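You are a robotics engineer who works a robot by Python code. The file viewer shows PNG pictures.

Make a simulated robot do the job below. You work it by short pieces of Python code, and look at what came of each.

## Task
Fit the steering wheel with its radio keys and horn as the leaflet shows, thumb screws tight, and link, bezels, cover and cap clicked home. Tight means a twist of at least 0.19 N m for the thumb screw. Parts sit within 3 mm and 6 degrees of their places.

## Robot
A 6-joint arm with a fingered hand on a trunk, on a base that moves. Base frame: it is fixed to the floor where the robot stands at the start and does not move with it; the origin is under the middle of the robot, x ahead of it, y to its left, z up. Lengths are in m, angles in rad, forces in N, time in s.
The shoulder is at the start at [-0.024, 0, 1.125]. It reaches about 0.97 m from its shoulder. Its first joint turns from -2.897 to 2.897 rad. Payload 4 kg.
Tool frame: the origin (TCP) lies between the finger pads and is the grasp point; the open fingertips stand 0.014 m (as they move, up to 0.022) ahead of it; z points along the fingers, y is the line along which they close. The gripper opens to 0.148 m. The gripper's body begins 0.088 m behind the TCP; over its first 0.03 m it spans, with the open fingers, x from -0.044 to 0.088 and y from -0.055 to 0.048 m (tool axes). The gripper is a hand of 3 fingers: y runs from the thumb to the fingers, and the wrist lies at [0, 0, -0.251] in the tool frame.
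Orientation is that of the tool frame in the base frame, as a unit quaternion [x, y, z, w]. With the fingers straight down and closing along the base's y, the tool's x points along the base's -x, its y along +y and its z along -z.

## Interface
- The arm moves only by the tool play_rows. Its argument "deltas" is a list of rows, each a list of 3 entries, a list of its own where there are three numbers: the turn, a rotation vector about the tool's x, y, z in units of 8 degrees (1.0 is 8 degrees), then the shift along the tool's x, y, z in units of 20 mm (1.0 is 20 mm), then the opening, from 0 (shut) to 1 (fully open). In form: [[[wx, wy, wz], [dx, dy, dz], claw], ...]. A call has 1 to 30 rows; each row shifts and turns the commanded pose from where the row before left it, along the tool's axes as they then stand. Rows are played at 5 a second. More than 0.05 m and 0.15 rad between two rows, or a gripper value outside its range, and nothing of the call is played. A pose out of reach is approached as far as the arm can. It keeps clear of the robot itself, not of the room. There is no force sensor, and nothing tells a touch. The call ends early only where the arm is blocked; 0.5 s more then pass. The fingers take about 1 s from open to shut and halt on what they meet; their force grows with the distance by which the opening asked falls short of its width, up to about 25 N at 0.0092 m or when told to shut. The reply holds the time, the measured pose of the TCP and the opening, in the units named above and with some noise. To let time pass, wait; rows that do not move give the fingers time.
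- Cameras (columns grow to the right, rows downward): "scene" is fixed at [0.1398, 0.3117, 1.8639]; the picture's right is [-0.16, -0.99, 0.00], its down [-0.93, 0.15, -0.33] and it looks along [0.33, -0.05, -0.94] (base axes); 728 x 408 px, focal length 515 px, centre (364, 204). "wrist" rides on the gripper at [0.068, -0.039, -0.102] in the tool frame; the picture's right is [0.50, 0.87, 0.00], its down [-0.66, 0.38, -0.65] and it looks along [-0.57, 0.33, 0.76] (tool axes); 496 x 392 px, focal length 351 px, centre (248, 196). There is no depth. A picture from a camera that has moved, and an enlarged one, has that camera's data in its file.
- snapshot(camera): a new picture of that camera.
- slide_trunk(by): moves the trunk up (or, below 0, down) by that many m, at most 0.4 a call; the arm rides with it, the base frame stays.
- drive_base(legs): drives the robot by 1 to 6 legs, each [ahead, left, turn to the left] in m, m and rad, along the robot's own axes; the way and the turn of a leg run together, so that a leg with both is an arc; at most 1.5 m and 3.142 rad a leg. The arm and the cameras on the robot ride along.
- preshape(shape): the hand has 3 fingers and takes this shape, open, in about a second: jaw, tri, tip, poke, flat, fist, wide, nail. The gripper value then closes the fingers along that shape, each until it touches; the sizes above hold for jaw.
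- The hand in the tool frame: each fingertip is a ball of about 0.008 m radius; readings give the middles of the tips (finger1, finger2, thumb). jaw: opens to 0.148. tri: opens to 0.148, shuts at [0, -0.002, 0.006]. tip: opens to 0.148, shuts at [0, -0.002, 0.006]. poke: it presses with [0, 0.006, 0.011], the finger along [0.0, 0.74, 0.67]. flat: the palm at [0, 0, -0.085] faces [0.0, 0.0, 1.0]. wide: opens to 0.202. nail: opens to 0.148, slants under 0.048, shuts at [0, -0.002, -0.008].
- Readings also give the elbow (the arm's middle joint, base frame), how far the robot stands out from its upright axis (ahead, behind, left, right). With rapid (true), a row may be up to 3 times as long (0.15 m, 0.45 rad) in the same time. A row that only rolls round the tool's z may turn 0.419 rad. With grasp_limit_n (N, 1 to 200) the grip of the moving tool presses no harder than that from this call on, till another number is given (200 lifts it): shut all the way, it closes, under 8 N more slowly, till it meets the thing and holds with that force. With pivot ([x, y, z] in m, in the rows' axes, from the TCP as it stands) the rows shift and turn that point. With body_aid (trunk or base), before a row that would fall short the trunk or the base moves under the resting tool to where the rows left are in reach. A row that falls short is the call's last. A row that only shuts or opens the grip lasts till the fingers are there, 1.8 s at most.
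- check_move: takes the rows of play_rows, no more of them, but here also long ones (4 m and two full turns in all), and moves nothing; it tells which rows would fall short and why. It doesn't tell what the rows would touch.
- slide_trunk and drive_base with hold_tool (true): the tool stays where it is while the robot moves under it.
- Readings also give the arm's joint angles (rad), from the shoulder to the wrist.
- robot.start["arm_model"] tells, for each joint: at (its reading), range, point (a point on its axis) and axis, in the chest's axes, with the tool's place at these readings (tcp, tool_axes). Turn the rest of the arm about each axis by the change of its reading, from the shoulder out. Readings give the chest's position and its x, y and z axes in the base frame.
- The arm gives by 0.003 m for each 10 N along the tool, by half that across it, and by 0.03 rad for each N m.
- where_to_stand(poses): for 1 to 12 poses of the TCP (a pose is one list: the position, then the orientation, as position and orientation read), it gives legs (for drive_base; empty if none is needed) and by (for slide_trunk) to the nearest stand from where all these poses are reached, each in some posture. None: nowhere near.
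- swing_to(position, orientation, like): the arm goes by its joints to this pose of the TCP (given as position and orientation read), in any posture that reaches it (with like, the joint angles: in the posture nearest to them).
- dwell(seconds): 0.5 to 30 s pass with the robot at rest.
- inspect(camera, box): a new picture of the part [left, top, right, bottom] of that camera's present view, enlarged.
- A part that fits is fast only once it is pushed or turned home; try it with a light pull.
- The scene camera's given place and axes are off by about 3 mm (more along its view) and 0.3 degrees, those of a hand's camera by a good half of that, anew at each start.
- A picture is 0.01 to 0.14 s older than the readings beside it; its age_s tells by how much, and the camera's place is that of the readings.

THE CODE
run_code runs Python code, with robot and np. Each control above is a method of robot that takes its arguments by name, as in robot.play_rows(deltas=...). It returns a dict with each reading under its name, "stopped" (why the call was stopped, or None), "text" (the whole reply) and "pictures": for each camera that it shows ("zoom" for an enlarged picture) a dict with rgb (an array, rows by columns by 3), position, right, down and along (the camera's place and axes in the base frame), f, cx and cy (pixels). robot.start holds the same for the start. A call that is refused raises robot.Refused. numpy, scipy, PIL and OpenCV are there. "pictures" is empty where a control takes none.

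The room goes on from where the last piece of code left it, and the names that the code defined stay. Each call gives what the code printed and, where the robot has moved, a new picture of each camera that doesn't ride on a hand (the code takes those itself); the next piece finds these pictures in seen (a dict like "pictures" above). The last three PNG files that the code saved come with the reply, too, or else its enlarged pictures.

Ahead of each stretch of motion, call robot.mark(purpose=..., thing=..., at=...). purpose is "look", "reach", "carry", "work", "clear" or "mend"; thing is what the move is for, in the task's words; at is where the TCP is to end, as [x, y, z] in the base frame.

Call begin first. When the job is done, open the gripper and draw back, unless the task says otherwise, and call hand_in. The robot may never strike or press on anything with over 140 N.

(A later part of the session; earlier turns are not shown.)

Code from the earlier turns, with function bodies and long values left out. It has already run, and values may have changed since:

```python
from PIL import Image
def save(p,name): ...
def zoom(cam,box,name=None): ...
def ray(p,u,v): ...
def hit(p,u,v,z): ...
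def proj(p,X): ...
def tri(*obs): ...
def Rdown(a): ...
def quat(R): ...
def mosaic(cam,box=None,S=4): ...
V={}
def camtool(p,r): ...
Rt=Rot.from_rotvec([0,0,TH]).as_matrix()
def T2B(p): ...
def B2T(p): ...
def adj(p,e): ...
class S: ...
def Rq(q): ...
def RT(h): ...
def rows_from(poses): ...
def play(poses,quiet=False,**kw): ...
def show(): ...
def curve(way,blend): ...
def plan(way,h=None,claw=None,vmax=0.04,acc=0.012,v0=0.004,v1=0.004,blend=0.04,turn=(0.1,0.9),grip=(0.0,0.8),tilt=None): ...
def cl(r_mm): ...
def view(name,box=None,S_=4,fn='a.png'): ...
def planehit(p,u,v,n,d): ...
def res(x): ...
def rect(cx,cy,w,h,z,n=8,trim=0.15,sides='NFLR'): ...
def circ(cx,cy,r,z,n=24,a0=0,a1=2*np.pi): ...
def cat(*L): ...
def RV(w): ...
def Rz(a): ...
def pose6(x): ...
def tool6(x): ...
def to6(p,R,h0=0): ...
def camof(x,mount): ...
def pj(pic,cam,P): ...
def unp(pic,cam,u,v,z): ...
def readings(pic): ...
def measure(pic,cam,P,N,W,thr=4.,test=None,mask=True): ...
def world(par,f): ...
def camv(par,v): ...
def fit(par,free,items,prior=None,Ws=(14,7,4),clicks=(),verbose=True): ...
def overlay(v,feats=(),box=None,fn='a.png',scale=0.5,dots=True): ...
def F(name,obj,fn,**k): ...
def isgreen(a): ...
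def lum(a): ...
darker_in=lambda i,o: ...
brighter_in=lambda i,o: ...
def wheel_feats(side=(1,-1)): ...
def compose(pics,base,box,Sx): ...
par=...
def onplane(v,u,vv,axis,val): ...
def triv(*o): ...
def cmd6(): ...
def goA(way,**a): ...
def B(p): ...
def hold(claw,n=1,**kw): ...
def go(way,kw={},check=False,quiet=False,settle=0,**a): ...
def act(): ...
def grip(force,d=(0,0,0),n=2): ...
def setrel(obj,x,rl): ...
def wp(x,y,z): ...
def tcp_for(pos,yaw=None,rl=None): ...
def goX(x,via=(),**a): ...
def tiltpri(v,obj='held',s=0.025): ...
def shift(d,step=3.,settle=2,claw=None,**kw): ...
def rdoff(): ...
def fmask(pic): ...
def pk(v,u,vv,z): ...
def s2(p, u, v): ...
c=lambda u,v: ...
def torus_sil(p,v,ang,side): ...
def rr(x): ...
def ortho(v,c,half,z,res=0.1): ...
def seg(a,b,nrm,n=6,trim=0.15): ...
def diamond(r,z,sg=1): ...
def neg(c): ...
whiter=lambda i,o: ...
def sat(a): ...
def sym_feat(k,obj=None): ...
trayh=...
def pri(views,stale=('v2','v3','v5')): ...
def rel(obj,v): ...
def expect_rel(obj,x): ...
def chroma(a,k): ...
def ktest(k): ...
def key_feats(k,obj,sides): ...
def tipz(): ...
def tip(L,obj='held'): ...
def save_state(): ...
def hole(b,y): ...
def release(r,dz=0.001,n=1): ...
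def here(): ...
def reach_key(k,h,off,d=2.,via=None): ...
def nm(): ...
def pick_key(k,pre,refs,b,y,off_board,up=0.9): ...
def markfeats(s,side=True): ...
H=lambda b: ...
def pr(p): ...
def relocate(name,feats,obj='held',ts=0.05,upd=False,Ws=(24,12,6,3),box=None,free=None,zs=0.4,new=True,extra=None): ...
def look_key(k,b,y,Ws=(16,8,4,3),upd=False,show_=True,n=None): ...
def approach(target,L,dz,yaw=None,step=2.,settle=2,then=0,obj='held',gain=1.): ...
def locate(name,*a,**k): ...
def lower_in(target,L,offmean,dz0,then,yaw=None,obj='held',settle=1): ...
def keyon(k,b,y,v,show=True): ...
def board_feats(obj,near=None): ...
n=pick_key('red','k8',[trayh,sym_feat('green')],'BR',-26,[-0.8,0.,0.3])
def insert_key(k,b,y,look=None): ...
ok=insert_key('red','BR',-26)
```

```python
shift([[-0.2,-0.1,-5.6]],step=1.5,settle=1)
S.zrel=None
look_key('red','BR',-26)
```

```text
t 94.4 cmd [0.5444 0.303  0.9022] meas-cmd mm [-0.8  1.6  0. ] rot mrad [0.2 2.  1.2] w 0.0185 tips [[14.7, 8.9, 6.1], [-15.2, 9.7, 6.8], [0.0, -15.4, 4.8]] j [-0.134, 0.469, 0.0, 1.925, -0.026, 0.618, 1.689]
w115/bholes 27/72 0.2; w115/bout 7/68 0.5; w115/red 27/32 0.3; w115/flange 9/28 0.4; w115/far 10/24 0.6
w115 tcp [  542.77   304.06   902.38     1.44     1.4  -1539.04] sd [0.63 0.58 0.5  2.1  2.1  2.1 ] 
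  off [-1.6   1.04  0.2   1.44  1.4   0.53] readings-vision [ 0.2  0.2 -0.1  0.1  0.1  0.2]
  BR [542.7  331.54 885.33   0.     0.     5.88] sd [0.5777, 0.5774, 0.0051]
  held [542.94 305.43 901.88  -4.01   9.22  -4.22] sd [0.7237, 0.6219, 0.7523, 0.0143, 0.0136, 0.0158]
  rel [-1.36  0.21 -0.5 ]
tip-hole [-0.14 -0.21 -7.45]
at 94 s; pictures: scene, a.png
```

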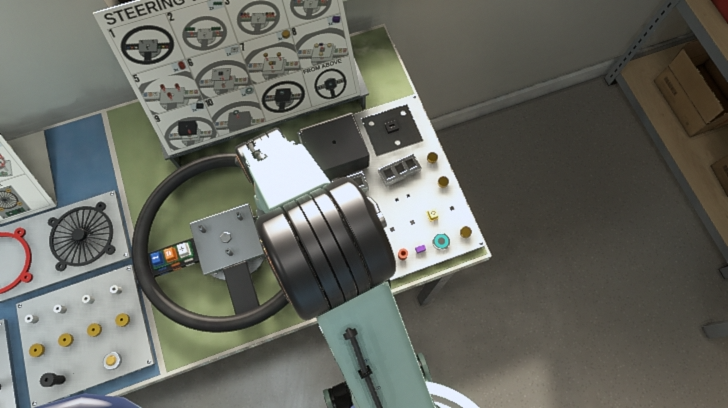

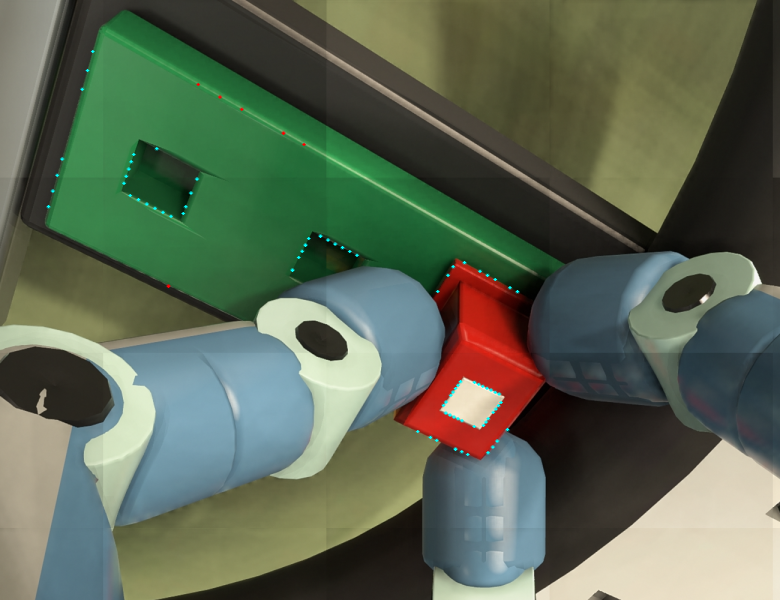

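```python
robot.mark(purpose='clear',thing='red key',at=B(here()+[0,0,38]))
release(22.5,dz=0.0)
reach_key('yellow',-np.pi/2,[0.,-0.5,-1.3])
S.zrel=None
par['kh']=np.array([9.6])
def keyholes(ks): return F('keyholes','T0',lambda p:cat(*[rect(p[k][0],p[k][1],p['kh'][0],p['kh'][0],p['tray'][2],5,0.2) for k in ks]),test=lambda i,o:(lum(i)<0.7*lum(o))&(sat(o)<0.3),thr=5)
par['T0']=np.zeros(6)
relocate('k9',key_feats('yellow','yellow','FL')+[trayh,sym_feat('green')],obj=None,upd=True,Ws=(40,20,10,5,3))
print(par['yellow']);overlay('k9',scale=0.5)
par['bs']=np.array([31.6,77.6])
gt=lambda i,o:isgreen(i)&(i[...,1]>1.3*i[...,0])&(o[...,1]<1.25*o[...,0])
def bsil(obj,bot,top): 
    return F('bsil',obj,lambda p:cat(*[rect(0,0,p['bs'][0],p['bs'][1],z,24 if s in'NF' else 10,0.06,s) for ss,z in((bot,-9.8),(top,-0.2)) for s in ss]),test=gt,thr=2)
for v in('w112','w113','w114','w115'):
    fit(par,{v:None,'bs':None},[(v,board_feats('BR')[0]),(v,bsil('BR','F','NL'))],lambda p:[(p[v]-np.mean(V[v]['rd'],0))/[2,2,2,.0015,.0015,.0015]],Ws=(8,4,3));print(par['bs'],par[v])
overlay('w115',box=[200,0,1300,700],scale=0.7,fn='b.png')
```

```text
t 98.5 cmd [0.4564 0.0251 0.8522] meas-cmd mm [-0.2  2.1 -0.9] rot mrad [ 2.  -0.2  6.4] w 0.0285 tips [[20.1, 11.6, 6.5], [-19.4, 11.7, 6.4], [-0.1, -23.0, 5.9]] j [0.515, 0.541, 0.0, 2.044, 0.159, 0.447, 0.906]
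k9/yellow 39/48 0.4; k9/flange 16/28 0.2; k9/far 17/24 0.5
k9 tcp [  455.34    25.72   851.01     3.37     0.14 -1564.47] sd [0.22 0.14 0.37 2.1  2.1  2.1 ] 
  off [-1.05  0.59 -1.18  3.37  0.14  6.33] readings-vision [ 0.3  0.8  0.8 -0.   0.3  0. ]
[456.3927  26.6348 850.0912   0.       0.      -0.0025]
w112/bholes 30/72 0.1; w112/bsil 42/58 0.1
[31.5258 77.614 ] [540.9971 304.0575 911.1825   0.002    0.002   -1.5634]
w113/bholes 32/72 0.3; w113/bsil 37/58 0.2
[31.5351 77.6655] [542.8626 303.8381 911.4522   0.0024   0.0007  -1.5382]
w114/bholes 31/72 0.2; w114/bsil 40/58 0.2
[31.4958 77.5959] [543.0676 304.3094 907.3809   0.0009   0.0027  -1.5376]
w115/bholes 29/72 0.3; w115/bsil 38/58 0.2
[31.4994 77.5615] [542.7837 304.0558 902.4448   0.0014   0.0015  -1.5394]
at 99 s; pictures: scene, a.png, b.png
```

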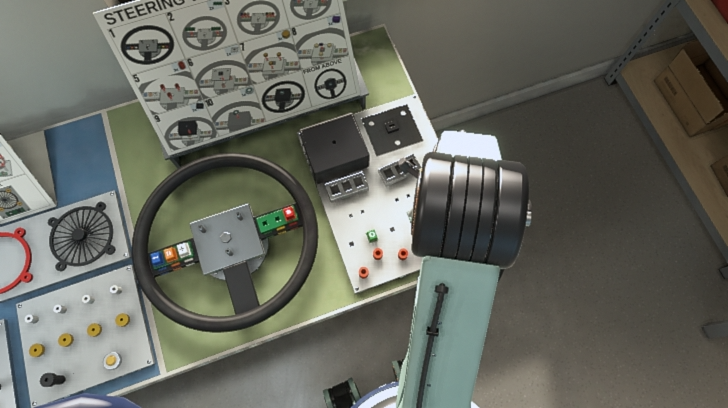

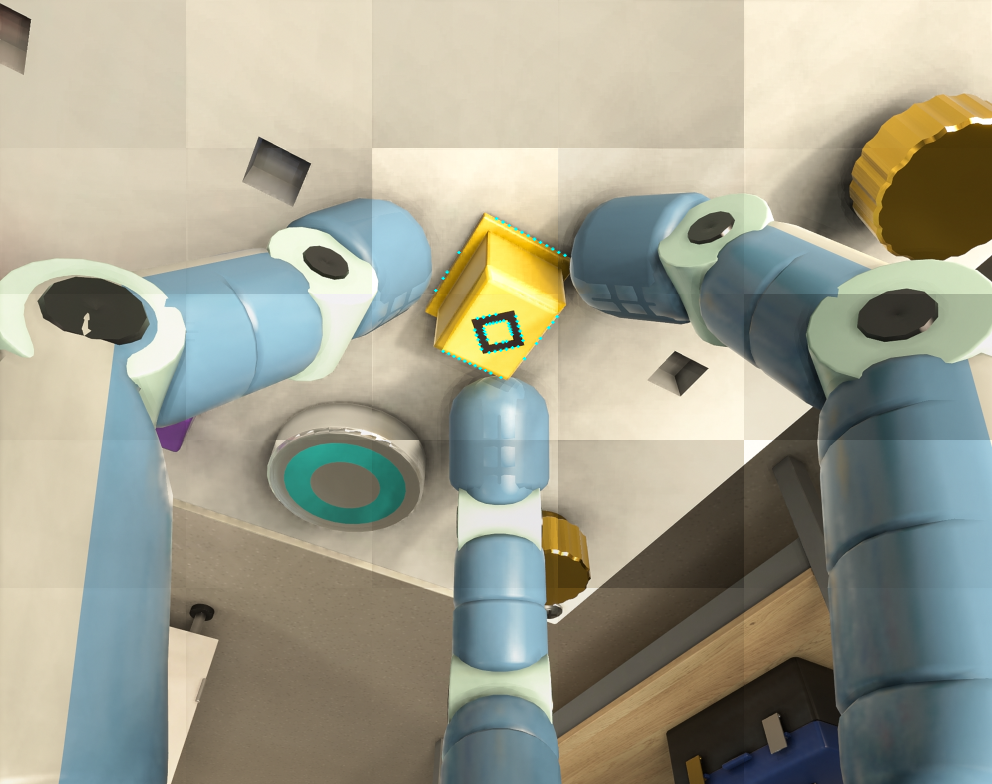

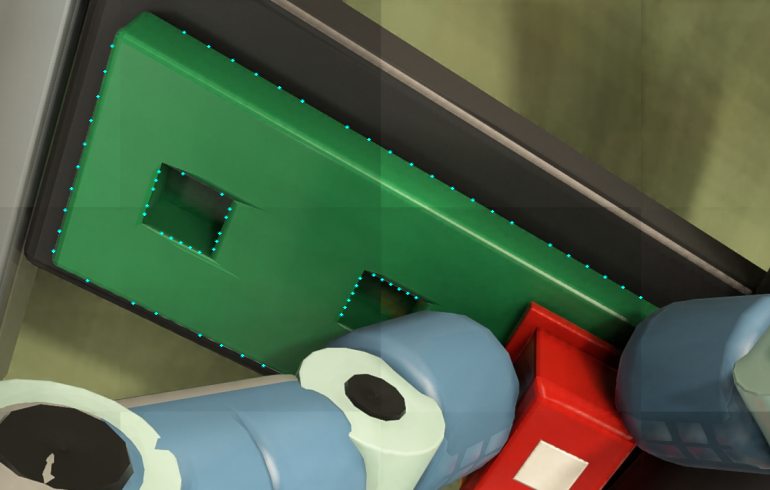

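```python
kh=keyholes(['blue','white','red'])
locate('k9',key_feats('yellow','yellow','FL')+[kh],free=dict(kh=None),new=False,Ws=(12,6,3))
def look_key(k,b,y,Ws=(16,8,4,3),upd=False,show_=True,n=None):
    new=n is None;n=n or nm()
    relocate(n,board_feats(b)[:1]+S.refs+key_feats(k,'held','FL'),upd=upd,Ws=Ws,new=new)
    print('tip-hole',(tip(24)-hole(b,y)).round(2))
    if show_: overlay(n,box=[200,0,1500,1000],scale=0.6)
    return n
S.refs=[bsil('BR','F','NL')]
n=pick_key('yellow','k9',[kh],'BR',0,[-1.7,0.9,-1.0])
```

```text
k9/yellow 39/48 0.5; k9/flange 11/28 0.3; k9/far 23/24 0.5; k9/keyholes 33/60 0.6
k9 tcp [  455.41    25.79   851.07     4.08    -0.05 -1565.26] sd [0.08 0.05 0.12 1.5  2.1  1.5 ] 
  off [-0.98  0.66 -1.12  4.08 -0.05  5.54] readings-vision [ 0.2  0.8  0.7 -0.7  0.5  0.8]
  kh [9.31] sd [0.1113]
t 99.9 cmd [0.4574 0.0244 0.8521] meas-cmd mm [ 0.8  2.4 -0.5] rot mrad [ 2.  -0.2  6.4] w 0.0168 tips [[15.8, 8.9, 5.9], [-16.6, 9.2, 6.6], [-0.2, -15.4, 5.8]] j [0.515, 0.543, 0.0, 2.04, 0.159, 0.449, 0.906]
w116/keyholes 34/60 0.1; w116/yellow 47/48 0.2; w116/flange 12/28 0.3; w116/far 12/24 0.8
w116 tcp [  456.61    25.27   850.79     3.13    -0.42 -1565.4 ] sd [0.11 0.08 0.13 1.7  2.1  1.5 ] 
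  off [-0.77  0.9  -1.33  3.13 -0.42  5.39] readings-vision [ 0.7  0.8  0.4 -1.   0.  -0.1]
  held [456.47  26.57 850.1  -26.     5.2  -13.82] sd [0.1174, 0.1121, 0.0979, 0.012, 0.0113, 0.0154]
  rel [-1.2942 -0.1315 -0.685 ]
t 103.9 cmd [0.5444 0.3281 0.9142] meas-cmd mm [-0.6  1.2 -0. ] rot mrad [ 2.  -0.2  4.4] w 0.018 tips [[15.0, 9.0, 5.4], [-15.1, 8.7, 5.2], [-0.2, -15.4, 5.8]] j [-0.187, 0.456, 0.0, 1.909, -0.035, 0.648, 1.775]
w117/bholes 10/72 0.2; w117/bsil 20/58 0.2; w117/yellow 44/48 0.1; w117/flange 9/28 0.1; w117/far 8/24 0.5
w117 tcp [  543.05   329.3    913.28     1.9      0.52 -1565.86] sd [0.27 0.15 0.65 2.1  2.1  1.9 ] 
  off [-1.35  1.16 -0.95  1.9   0.52  4.94] readings-vision [ 0.5  0.   0.3  0.1 -0.1  0.3]
  held [543.26 330.3  913.15 -12.51   3.39  -5.73] sd [0.3609, 0.206, 0.7389, 0.0188, 0.011, 0.014]
  rel [-0.99  0.21 -0.13]
tip-hole [ 0.48 -1.54  3.82]
at 104 s; pictures: scene, a.png
```

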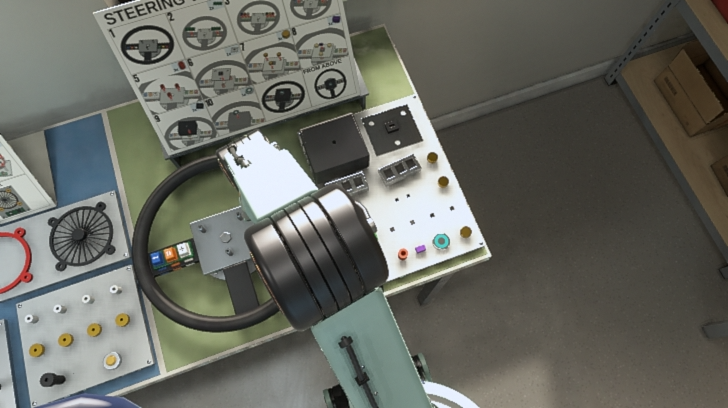

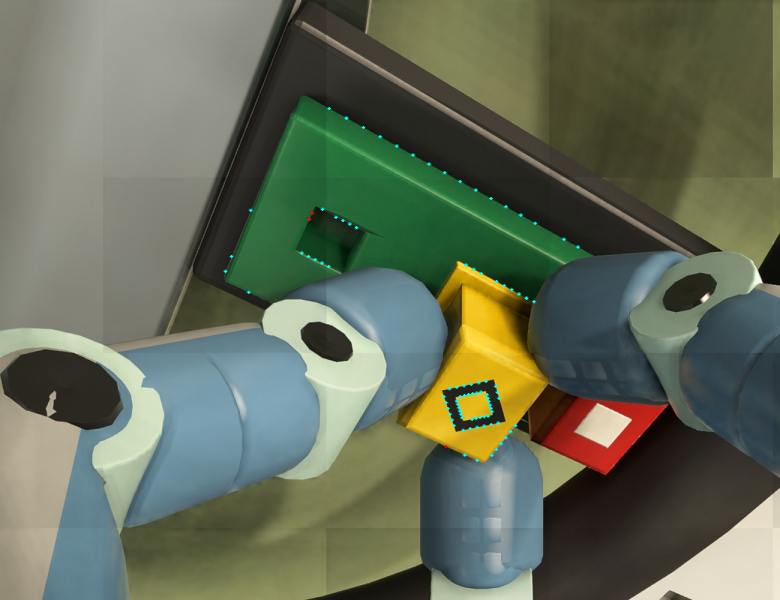

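```python
overlay(n,board_feats('BR')[:1]+S.refs,box=[520,130,920,530],scale=2.2,dots=False)
keyon('red','BR',-26,n);print(par['BR'],wp(0,-107,10))
```

```text
red vs nominal place [ 0.49 -0.27] 0.012
[542.7042 331.5412 885.3295   0.       0.       0.0059] [542.6907 331.5282 885.2845]
at 104 s; pictures: a.png
```

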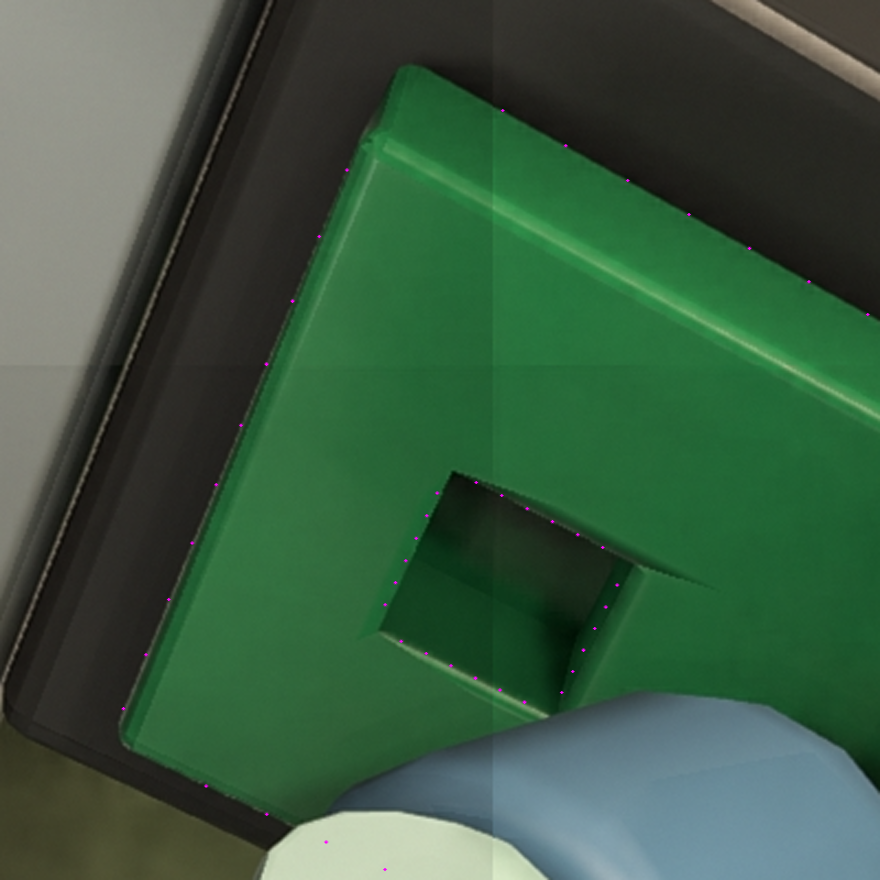

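```python
S.refs=[bsil('BR','F','N')]
look_key('yellow','BR',0,n=n,upd=True,Ws=(24,12,6,3))
ok=insert_key('yellow','BR',0);print(ok)
```

```text
w117/bholes 21/72 0.5; w117/bsil 16/48 0.2; w117/yellow 43/48 0.2; w117/flange 9/28 0.2; w117/far 12/24 0.8
w117 tcp [  543.03   329.52   913.22     1.97     0.52 -1565.78] sd [0.26 0.12 0.6  2.1  2.1  2.  ] 
  off [-1.38  1.38 -1.01  1.97  0.52  5.01] readings-vision [ 0.5 -0.2  0.3  0.1 -0.1  0.2]
  held [543.26 330.54 913.13 -12.77   5.36  -8.22] sd [0.3495, 0.1817, 0.7009, 0.0184, 0.0114, 0.0149]
  rel [-1.01  0.24 -0.09]
tip-hole [ 0.42 -1.31  3.81]
shift [-0.32  0.98 -2.31] 0
t 105.0 cmd [0.5441 0.3291 0.9119] meas-cmd mm [-0.6  1.2  1.1] rot mrad [ 2.  -0.2  6.4] w 0.018 tips [[15.0, 9.0, 5.4], [-15.1, 8.7, 5.2], [-0.2, -15.4, 5.8]] j [-0.188, 0.457, 0.0, 1.909, -0.035, 0.644, 1.777]
w118/bholes 16/72 0.2; w118/bsil 16/48 0.2; w118/yellow 42/48 0.2; w118/flange 9/28 0.1; w118/far 7/24 0.4
w118 tcp [  542.61   330.01   911.21     2.19    -0.26 -1565.34] sd [0.27 0.12 0.64 2.1  2.1  2.  ] 
  off [-1.47  0.88 -0.71  2.19 -0.26  5.45] readings-vision [ 0.7 -0.   1.1  0.2 -0.1  0.4]
  held [542.83 331.   911.09 -10.42   2.82  -5.92] sd [0.363, 0.1837, 0.7375, 0.0195, 0.0113, 0.0143]
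  rel [-0.99  0.22 -0.13]
tip-hole [ 0.05 -0.79  1.76]
shift [-0.04  0.6  -0.26] 0
t 105.7 cmd [0.544  0.3297 0.9117] meas-cmd mm [-0.5  0.5  1.3] rot mrad [ 2.  -0.2  6.4] w 0.018 tips [[15.0, 9.0, 5.4], [-15.1, 8.7, 5.2], [-0.2, -15.4, 5.8]] j [-0.188, 0.457, 0.0, 1.909, -0.035, 0.644, 1.777]
w119/bholes 16/72 0.2; w119/bsil 14/48 0.2; w119/yellow 46/48 0.2; w119/flange 7/28 0.1; w119/far 11/24 0.8
w119 tcp [  542.69   329.96   911.29     2.2     -0.27 -1565.33] sd [0.29 0.11 0.66 2.1  2.1  2.  ] 
  off [-1.35  0.24 -0.38  2.2  -0.27  5.46] readings-vision [ 0.7 -0.1  1.   0.2 -0.1  0.4]
  held [542.9  330.95 911.16 -13.45   3.46  -6.7 ] sd [0.3671, 0.1794, 0.7521, 0.0182, 0.012, 0.0145]
  rel [-0.99  0.21 -0.12]
tip-hole [ 0.11 -0.91  1.84]
not lined up
False
at 106 s; pictures: scene, a.png
```

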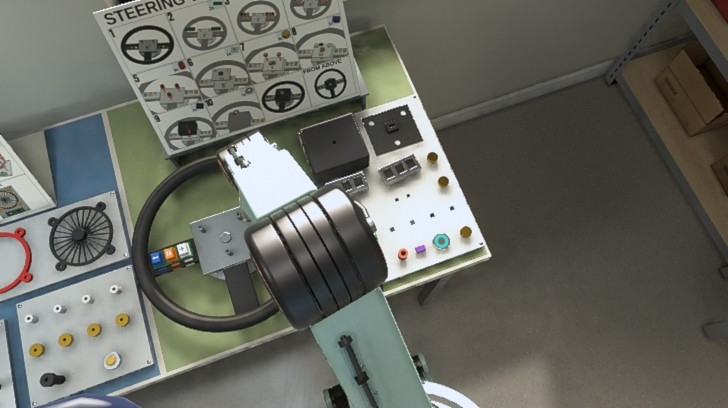

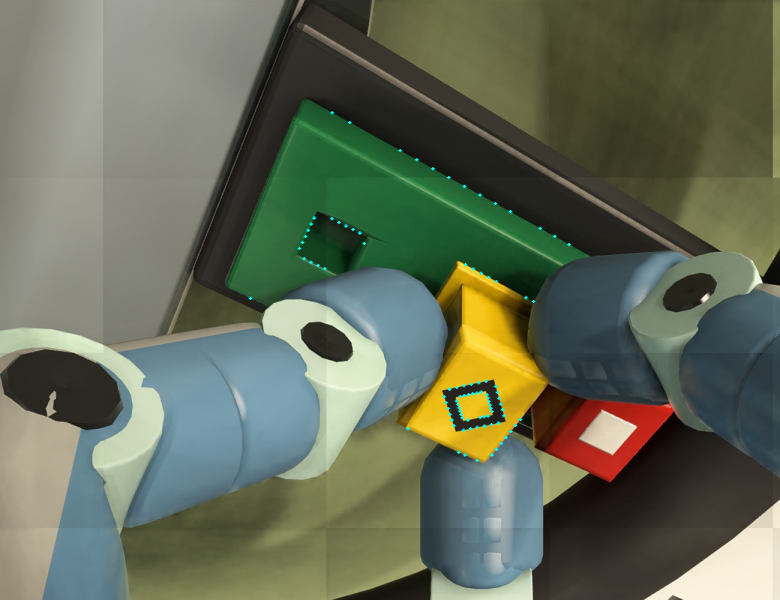

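```python
shift([[0,0.3,-5.2]],step=1.3,settle=1)
look_key('yellow','BR',0)
```

```text
t 107.0 cmd [0.544  0.33   0.9065] meas-cmd mm [-0.7  1.4  0.3] rot mrad [ 2.  -0.2  6.4] w 0.0179 tips [[15.0, 9.0, 5.4], [-15.1, 8.7, 5.2], [-0.3, -14.0, 5.2]] j [-0.19, 0.468, 0.0, 1.909, -0.037, 0.634, 1.778]
w120/bholes 11/72 0.1; w120/bsil 15/48 0.0; w120/yellow 46/48 0.2; w120/flange 11/28 0.1; w120/far 5/24 1.5
w120 tcp [  542.85   330.67   906.72     2.29    -0.59 -1565.6 ] sd [0.35 0.13 0.85 2.1  2.1  1.9 ] 
  off [-1.2   0.65  0.25  2.29 -0.59  5.2 ] readings-vision [ 0.8 -0.2  0.1  0.  -0.  -0. ]
  held [543.15 331.7  906.77   6.02   6.36 -10.21] sd [0.4127, 0.1854, 0.9109, 0.0194, 0.0112, 0.0195]
  rel [-1.02  0.31  0.05]
tip-hole [ 0.29  0.3  -2.55]
at 107 s; pictures: scene, a.png
```

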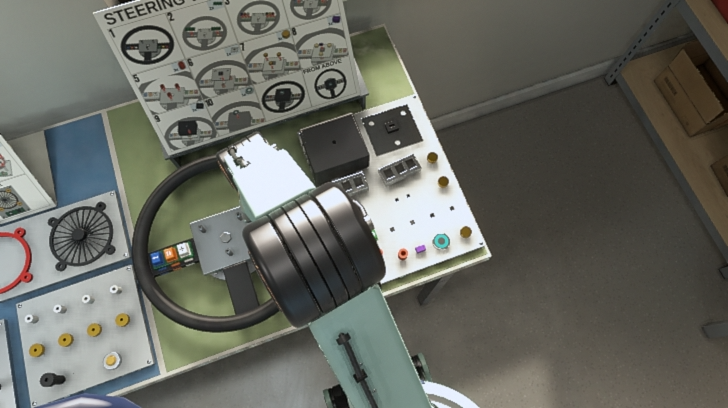

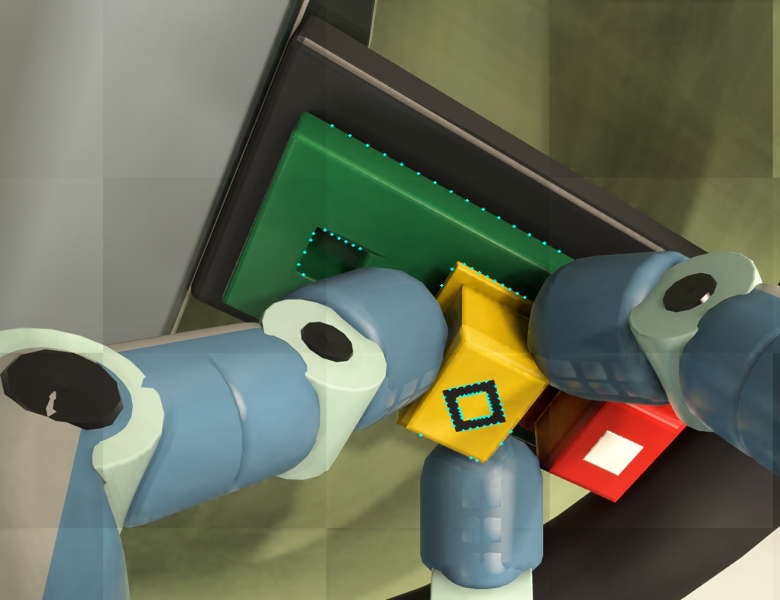

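```python
shift([[-0.1,0,-5.8]],step=1.6,settle=1)
S.zrel=None
n=nm();relocate(n,board_feats('BR')[:1]+S.refs+key_feats('yellow','held','FL'),Ws=(16,8,4,3));e=tip(24)-hole('BR',0);print(e)
overlay(n,box=[500,150,1400,900],scale=0.6,fn='b.png')
if e[2]<-6.5:
    robot.mark(purpose='clear',thing='yellow key',at=B(here()+[0,0,38]))
    release(22.5,dz=0.0)
    reach_key('green',-np.pi/2,[-0.8,0.3,-1.3])
    kh=keyholes(['blue','orange','red'])
    relocate('k10',key_feats('green','green','FL')+[trayh,kh],obj=None,upd=True,Ws=(40,20,10,5,3))
    print(par['green']);overlay('k10',scale=0.5)
```

```text
t 108.1 cmd [0.5439 0.33   0.9007] meas-cmd mm [-0.7  0.9  1.1] rot mrad [ 3.8 -2.4  6.4] w 0.0177 tips [[13.9, 9.3, 6.1], [-15.7, 9.4, 4.3], [0.4, -14.7, 5.7]] j [-0.188, 0.478, 0.0, 1.911, -0.037, 0.62, 1.777]
w121/bholes 11/72 0.2; w121/bsil 14/48 0.2; w121/yellow 44/48 0.4; w121/flange 7/28 0.1; w121/far 19/24 0.4
w121 tcp [  542.64   330.14   901.47     4.78    -1.44 -1564.84] sd [0.41 0.11 0.99 2.1  2.1  2.  ] 
  off [-1.31  0.12  0.8   4.78 -1.44  5.96] readings-vision [ 0.2 -0.1  0.3 -0.1 -0.  -0.3]
  held [543.1  331.27 902.04   4.88   7.51 -30.83] sd [0.5386, 0.2275, 1.1253, 0.0193, 0.0101, 0.0133]
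  rel [-1.13  0.47  0.57]
[ 0.2164 -0.154  -7.287 ]
t 111.7 cmd [0.4574 0.1594 0.8522] meas-cmd mm [-0.2  0.8 -1.3] rot mrad [-2.2 -1.8  4.4] w 0.0287 tips [[19.7, 11.3, 5.8], [-20.6, 10.9, 6.3], [-0.1, -22.1, 6.2]] j [0.208, 0.463, 0.0, 2.208, 0.079, 0.342, 1.281]
k10/green 30/40 0.3; k10/flange 21/28 0.2; k10/far 7/24 1.1; k10/trayholes 3/80 0.5; k10/keyholes 29/60 0.1
k10 tcp [  457.18   160.52   850.57    -1.62    -1.59 -1566.46] sd [0.09 0.06 0.15 1.4  2.   1.3 ] 
  off [-0.26  1.11 -1.62 -1.62 -1.59  4.33] readings-vision [ 0.3 -0.5  0.5  0.7  0.4  0.7]
[456.639  161.7177 850.0889   0.       0.       0.    ]
at 112 s; pictures: scene, b.png, a.png
```

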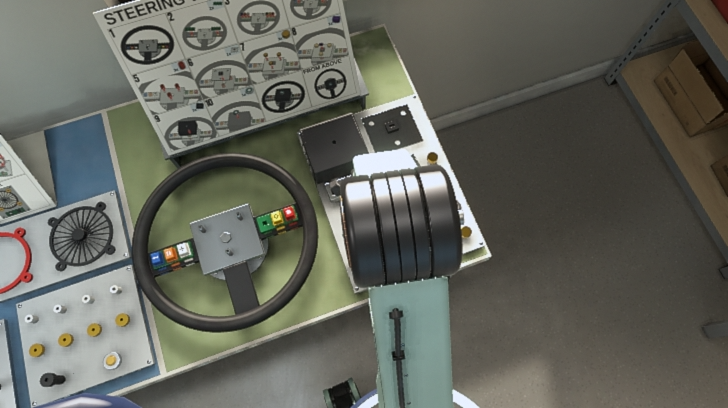

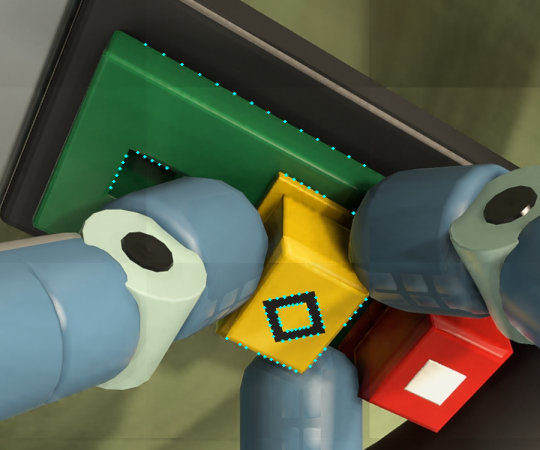

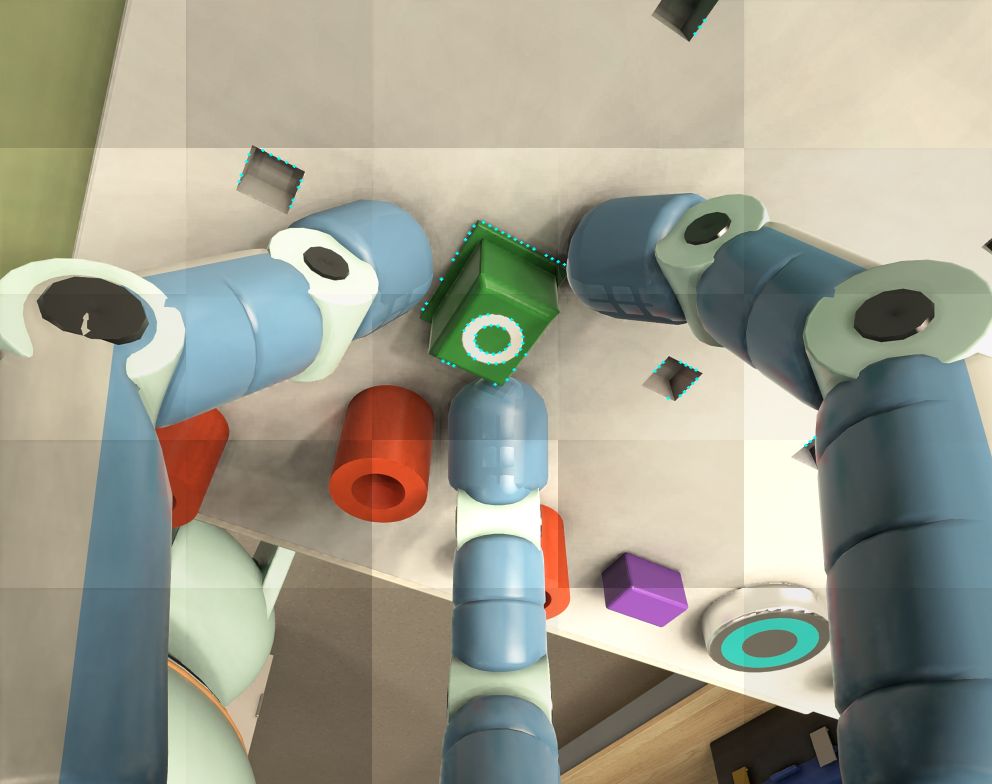

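```python
def pick_key(k,pre,refs,b,y,off_board,up=0.9):
    sg=np.sign(S.h);sides='NR' if sg>0 else 'FL'
    S.off=par[pre]-V[pre]['c6'];d=par[k][:3]+[0,1.6*sg,up]-par[pre][:3]
    grip(8,d=d if np.linalg.norm(d)>1 else (0,0,0))
    n=nm();S.rel=expect_rel(k,cmd6()+rdoff());S.zrel=(-up,tipz())
    view(n,fn=None);V[n]['c6']=cmd6();S.off=rdoff();setrel('held',act(),S.rel)
    locate(n,refs+key_feats(k,'held',sides),free=dict(held=None),extra=lambda p:[p['held'][3:5]/0.04,[(p['held'][2]-p[k][2])/0.1],(p['held'][:2]-p[k][:2])/0.7],Ws=(24,12,6,3),new=False)
    S.rel=rel('held',n);S.zrel=(S.rel[0][2],tipz());print('  rel',S.rel[0])
    if not 0.012<S.last['width']<0.023: print('odd width');overlay(n);return
    t=hole(b,y)+np.r_[(par[n][:3]-tip(24))[:2],0]
    robot.mark(purpose='carry',thing=k+' key to its board',at=B(t+[0,0,16.5]))
    go([S.p@Rt+[0,0,0.016]],vmax=0.008,v1=0.008,quiet=True)
    a=1000*B2T(S.p);S.off=np.r_[off_board,0,0,0];a=a+S.off[:3]
    goA([[a[0],a[1],945],[t[0],t[1],945],[t[0],t[1],t[2]+16-S.rel[0][2]+11]],vmax=0.042,v0=0.012,v1=0.003,settle=2,blend=0.035)
    return look_key(k,b,y,Ws=(30,16,8,4,3),upd=True)
par['Kyellow']=np.r_[hole('BR',0)+[0,0,16.1],0,0,0];par['Kred']=np.r_[hole('BR',-26)+[0,0,16.1],0,0,0]
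def look_key(k,b,y,Ws=(16,8,4,3),upd=False,show_=True,n=None):
    new=n is None;n=n or nm()
    relocate(n,[bsil('BR','FL',''),sym_feat('yellow','Kyellow'),sym_feat('red','Kred')]+key_feats(k,'held','FL'),upd=upd,Ws=Ws,new=new,free=dict(Kyellow=[0,1,5],Kred=[0,1,5]),
       extra=lambda p:[(p['Kyellow'][:2]-hole('BR',0)[:2])/0.35,(p['Kred'][:2]-hole('BR',-26)[:2])/0.35,[p['Kred'][5]/.04,p['Kyellow'][5]/.04]])
    print('tip-hole',(tip(24)-hole(b,y)).round(2))
    if show_: overlay(n,box=[200,0,1700,1000],scale=0.6)
    return n
n=pick_key('green','k10',[trayh,kh],'BR',26,[-1.3,0.9,-0.8])
```

```text
t 112.9 cmd [0.4574 0.1594 0.8522] meas-cmd mm [-0.2  0.8 -1.2] rot mrad [-2.2 -1.8  4.4] w 0.0179 tips [[15.0, 7.8, 6.8], [-15.5, 7.7, 5.1], [0.3, -15.5, 5.7]] j [0.208, 0.463, 0.0, 2.208, 0.079, 0.342, 1.281]
w122/trayholes 5/80 0.2; w122/keyholes 28/60 0.2; w122/green 34/40 0.1; w122/flange 12/28 0.2; w122/far 5/24 1.2
w122 tcp [  456.99   160.47   850.65    -1.02    -1.37 -1566.83] sd [0.13 0.07 0.16 1.8  2.   1.2 ] 
  off [-0.44  1.05 -1.54 -1.02 -1.37  3.97] readings-vision [ 0.4 -0.5  0.5  0.1  0.2  0.9]
  held [456.75 161.98 850.09  -9.08  10.64 -16.25] sd [0.1252, 0.102, 0.098, 0.0136, 0.0112, 0.0196]
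  rel [-1.509  -0.2401 -0.5595]
t 116.4 cmd [0.5444 0.3554 0.9137] meas-cmd mm [-3.3  0.4 -0.1] rot mrad [-2.2 -1.8  4.4] w 0.018 tips [[15.0, 7.8, 6.8], [-15.6, 9.2, 4.7], [0.3, -15.5, 5.7]] j [-0.244, 0.463, 0.0, 1.894, -0.054, 0.658, 1.848]
w123/bsil 15/34 0.3; w123/yellow 40/48 0.3; w123/red 31/32 0.1; w123/green 35/40 0.2; w123/flange 4/28 0.2; w123/far 15/24 0.4
w123 tcp [  540.71   355.5    913.26    -1.57    -0.19 -1566.41] sd [0.2  0.16 0.45 2.1  2.1  2.  ] 
  off [-3.64  0.15 -0.43 -1.57 -0.19  4.39] readings-vision [ 0.3 -0.   0.   0.  -0.2 -0.4]
  Kyellow [542.46 331.4  901.43   0.     0.   -16.29] sd [0.1449, 0.1836, 0.0264]
  Kred [542.88 305.67 901.43   0.     0.     1.95] sd [0.1668, 0.2603, 0.0265]
  held [540.59 356.79 912.81  -7.61  29.02 -21.15] sd [0.3149, 0.2189, 0.5876, 0.0125, 0.0146, 0.0172]
  rel [-1.3  -0.12 -0.45]
tip-hole [-2.66 -0.93  3.49]
at 116 s; pictures: scene, a.png
```

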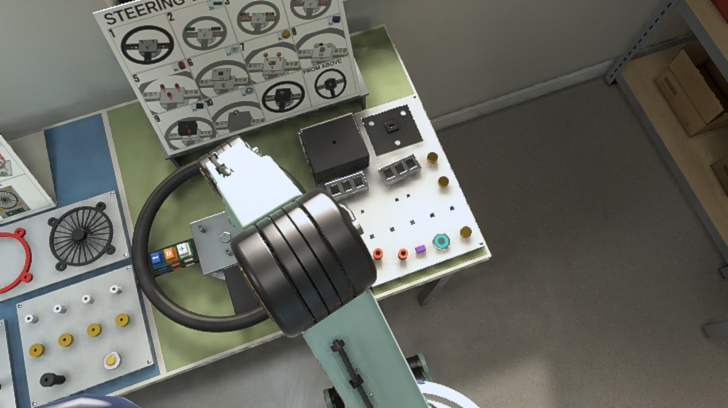

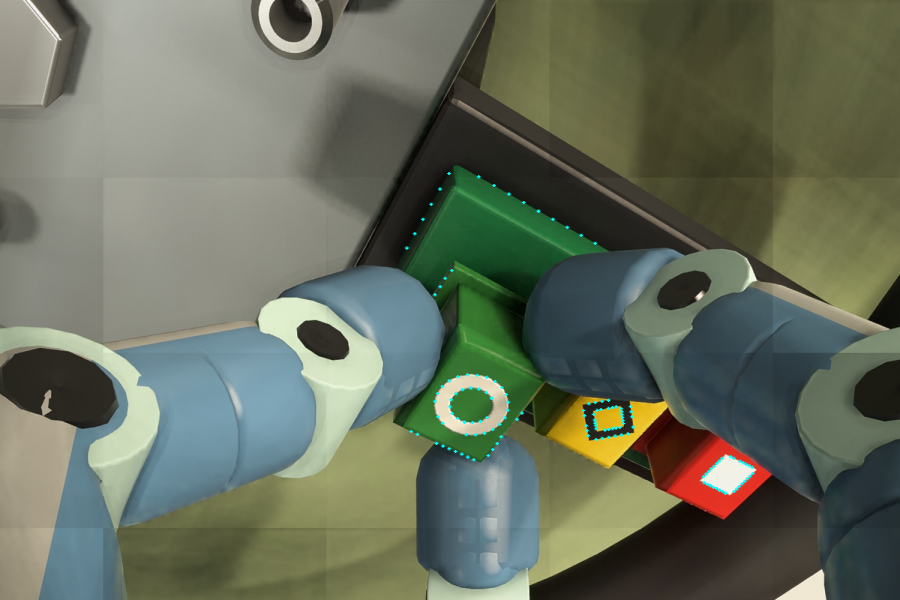

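```python
_kt=ktest
def ktest(k):
    if k=='green': return lambda i,o:(i[...,1]>1.15*i[...,0])&((i[...,0]/(i[...,2]+3)>o[...,0]/(o[...,2]+3)+0.15)|(o[...,1]<1.1*o[...,0]))
    return _kt(k)
look_key('green','BR',26,n=n,upd=True,Ws=(10,6,3),show_=False)
e=tip(24)-hole('BR',26)
approach(hole('BR',26),24,1.8,yaw=par['BR'][5],gain=0.6,step=1.2);look_key('green','BR',26,upd=True)
```

```text
w123/bsil 12/34 0.3; w123/yellow 42/48 0.3; w123/red 30/32 0.1; w123/green 34/40 0.3; w123/flange 10/28 0.5; w123/far 14/24 1.5
w123 tcp [  540.72   355.51   913.27    -1.57    -0.18 -1566.44] sd [0.21 0.17 0.46 2.1  2.1  2.  ] 
  off [-3.63  0.15 -0.42 -1.57 -0.18  4.36] readings-vision [ 0.3 -0.1  0.   0.  -0.2 -0.3]
  Kyellow [542.45 331.41 901.43   0.     0.   -13.93] sd [0.1495, 0.1841, 0.026]
  Kred [542.88 305.67 901.43   0.     0.     2.1 ] sd [0.1711, 0.2617, 0.0265]
  held [540.78 356.91 913.11   6.04  11.42  -7.03] sd [0.2949, 0.2167, 0.5613, 0.0139, 0.0121, 0.0171]
  rel [-1.4   0.07 -0.16]
tip-hole [-2.04 -0.49  3.78]
shift [ 1.22  0.29 -1.8 ] 0
t 117.3 cmd [0.5456 0.3556 0.9119] meas-cmd mm [-1.4  0.1  1.1] rot mrad [-2.2 -1.8  4.4] w 0.0178 tips [[15.0, 7.8, 6.8], [-15.9, 8.9, 6.3], [0.0, -14.7, 5.0]] j [-0.244, 0.468, 0.0, 1.888, -0.054, 0.658, 1.847]
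w124/bsil 12/34 0.3; w124/yellow 41/48 0.4; w124/red 29/32 0.1; w124/green 34/40 0.3; w124/flange 4/28 0.5; w124/far 12/24 0.6
w124 tcp [  542.6    355.88   912.41    -1.75    -1.42 -1566.27] sd [0.22 0.16 0.45 2.1  2.1  2.  ] 
  off [-2.98  0.24  0.52 -1.75 -1.42  4.53] readings-vision [ 1.5 -0.5  0.7 -0.  -0.3 -0.3]
  Kyellow [542.45 331.4  901.43   0.     0.   -17.11] sd [0.1535, 0.1831, 0.0263]
  Kred [542.87 305.64 901.43   0.     0.     2.  ] sd [0.1731, 0.264, 0.0268]
  held [542.36 356.85 911.88  17.3   21.33  -4.34] sd [0.3194, 0.2151, 0.5777, 0.0137, 0.0138, 0.0212]
  rel [-0.97 -0.24 -0.53]
tip-hole [-0.71 -0.28  2.56]
at 117 s; pictures: scene, a.png
```

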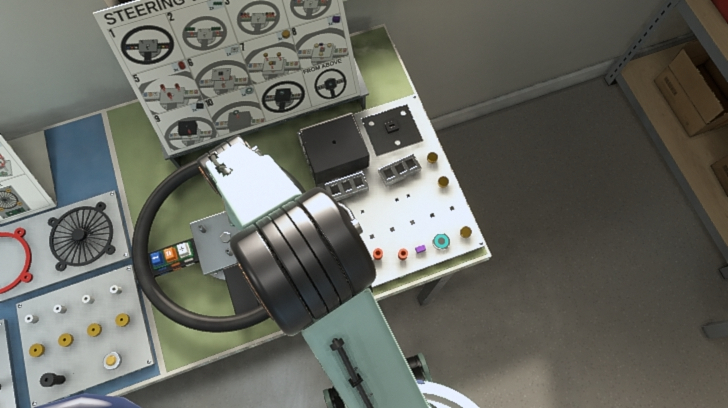

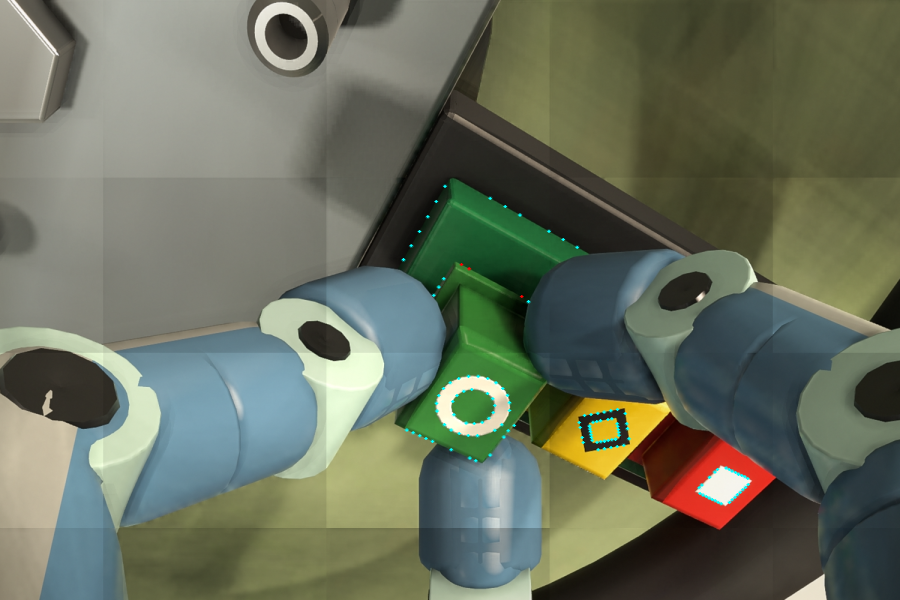

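```python
shift([[0.4,0.2,-1.2],[0,0,-4.5]],step=1.3,settle=1)
look_key('green','BR',26)
```

```text
t 118.6 cmd [0.546  0.3558 0.9062] meas-cmd mm [-1.8 -0.3  1.3] rot mrad [-2.2 -1.8  4.4] w 0.0178 tips [[15.0, 7.8, 6.8], [-15.9, 8.9, 6.3], [0.0, -14.7, 5.0]] j [-0.244, 0.48, 0.0, 1.885, -0.056, 0.648, 1.848]
w125/bsil 8/34 0.5; w125/yellow 41/48 0.4; w125/red 30/32 0.1; w125/green 34/40 0.2; w125/flange 4/28 0.4; w125/far 14/24 0.4
w125 tcp [  543.38   356.22   907.01    -1.3     -0.95 -1566.33] sd [0.26 0.18 0.44 2.1  2.1  2.  ] 
  off [-2.6   0.38  0.82 -1.3  -0.95  4.46] readings-vision [ 0.9 -0.6  0.3 -0.1 -0.3 -0.4]
  Kyellow [542.44 331.43 901.43   0.     0.   -18.65] sd [0.1789, 0.1868, 0.0255]
  Kred [542.8  305.69 901.43   0.     0.     0.14] sd [0.1951, 0.2633, 0.0273]
  held [543.04 357.09 906.43  -3.39  17.58 -29.05] sd [0.3527, 0.2304, 0.5737, 0.0203, 0.0127, 0.0184]
  rel [-0.87 -0.33 -0.59]
tip-hole [ 0.07 -0.53 -2.9 ]
at 119 s; pictures: scene, a.png
```

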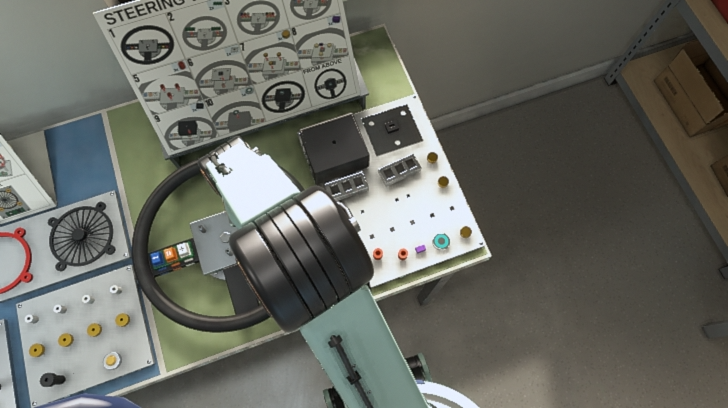

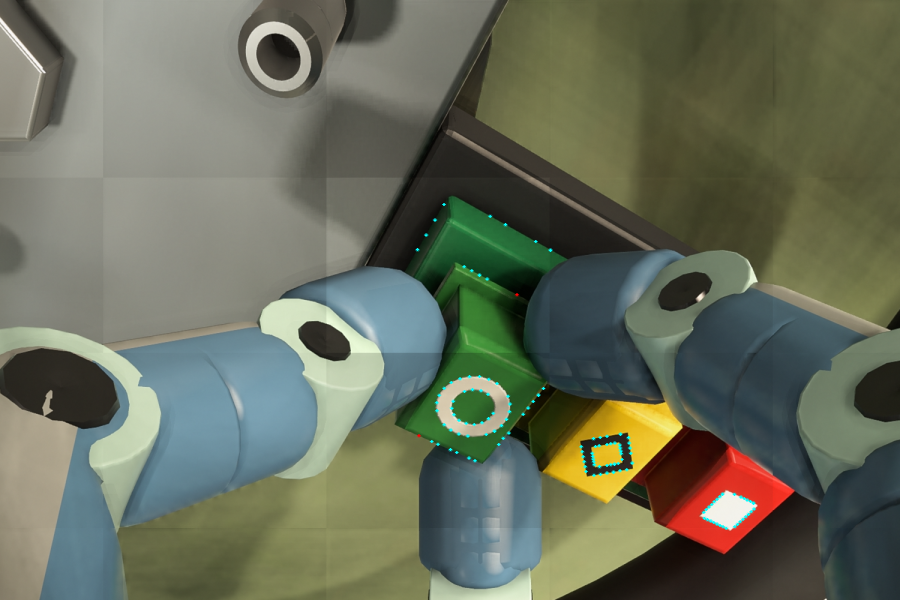

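```python
shift([[-0.2,0.1,-5.6]],step=1.6,settle=1)
S.zrel=None
look_key('green','BR',26,show_=False)
print('bezR',triv(('v12',1490,785),('k1',438/.7,897/.7)),triv(('v2',1367,628),('v3b',1450,890)))
ims=[ortho('s0',[590,112],115,z,0.25)[200:720] for z in (848,)]
Image.fromarray(ims[0]).save('a.png')
overlay('v3b',box=[1000,500,1900,1300],scale=1,dots=False,fn='b.png')
overlay('k1',box=[300,960,1500,1568],scale=1,dots=False,fn='c.png')
```

```text
t 119.7 cmd [0.5458 0.3559 0.9006] meas-cmd mm [-1.7  0.9  1.4] rot mrad [-2.2 -1.8  4.4] w 0.0173 tips [[13.5, 9.7, 6.8], [-15.9, 8.9, 6.3], [0.0, -14.0, 4.4]] j [-0.244, 0.49, 0.0, 1.887, -0.056, 0.635, 1.85]
w126/bsil 2/34 0.5; w126/yellow 40/48 0.4; w126/red 29/32 0.1; w126/green 33/40 0.4; w126/flange 7/28 0.3; w126/far 22/24 0.4
w126 tcp [  544.49   356.61   901.64    -1.38    -0.52 -1565.49] sd [0.41 0.26 0.49 2.1  2.1  2.1 ] 
  off [-1.29  0.66  1.05 -1.38 -0.52  5.31] readings-vision [-0.4 -0.2  0.4 -0.3 -0.  -0.4]
  Kyellow [542.92 331.5  901.43   0.     0.   -33.27] sd [0.2534, 0.1982, 0.0263]
  Kred [542.63 305.61 901.43   0.     0.   -10.39] sd [0.2537, 0.2758, 0.0281]
  held [544.49 357.45 902.06  11.73   9.97 -53.49] sd [0.5758, 0.3465, 0.7854, 0.0189, 0.0114, 0.0145]
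  rel [-0.84  0.    0.43]
tip-hole [ 1.7   0.19 -7.26]
bezR (array([570.7,  81.6, 849.8]), [0.66, 0.66]) (array([574.3, 175.2, 849.4]), [0.6, 0.6])
at 120 s; pictures: scene, a.png, b.png, c.png
```

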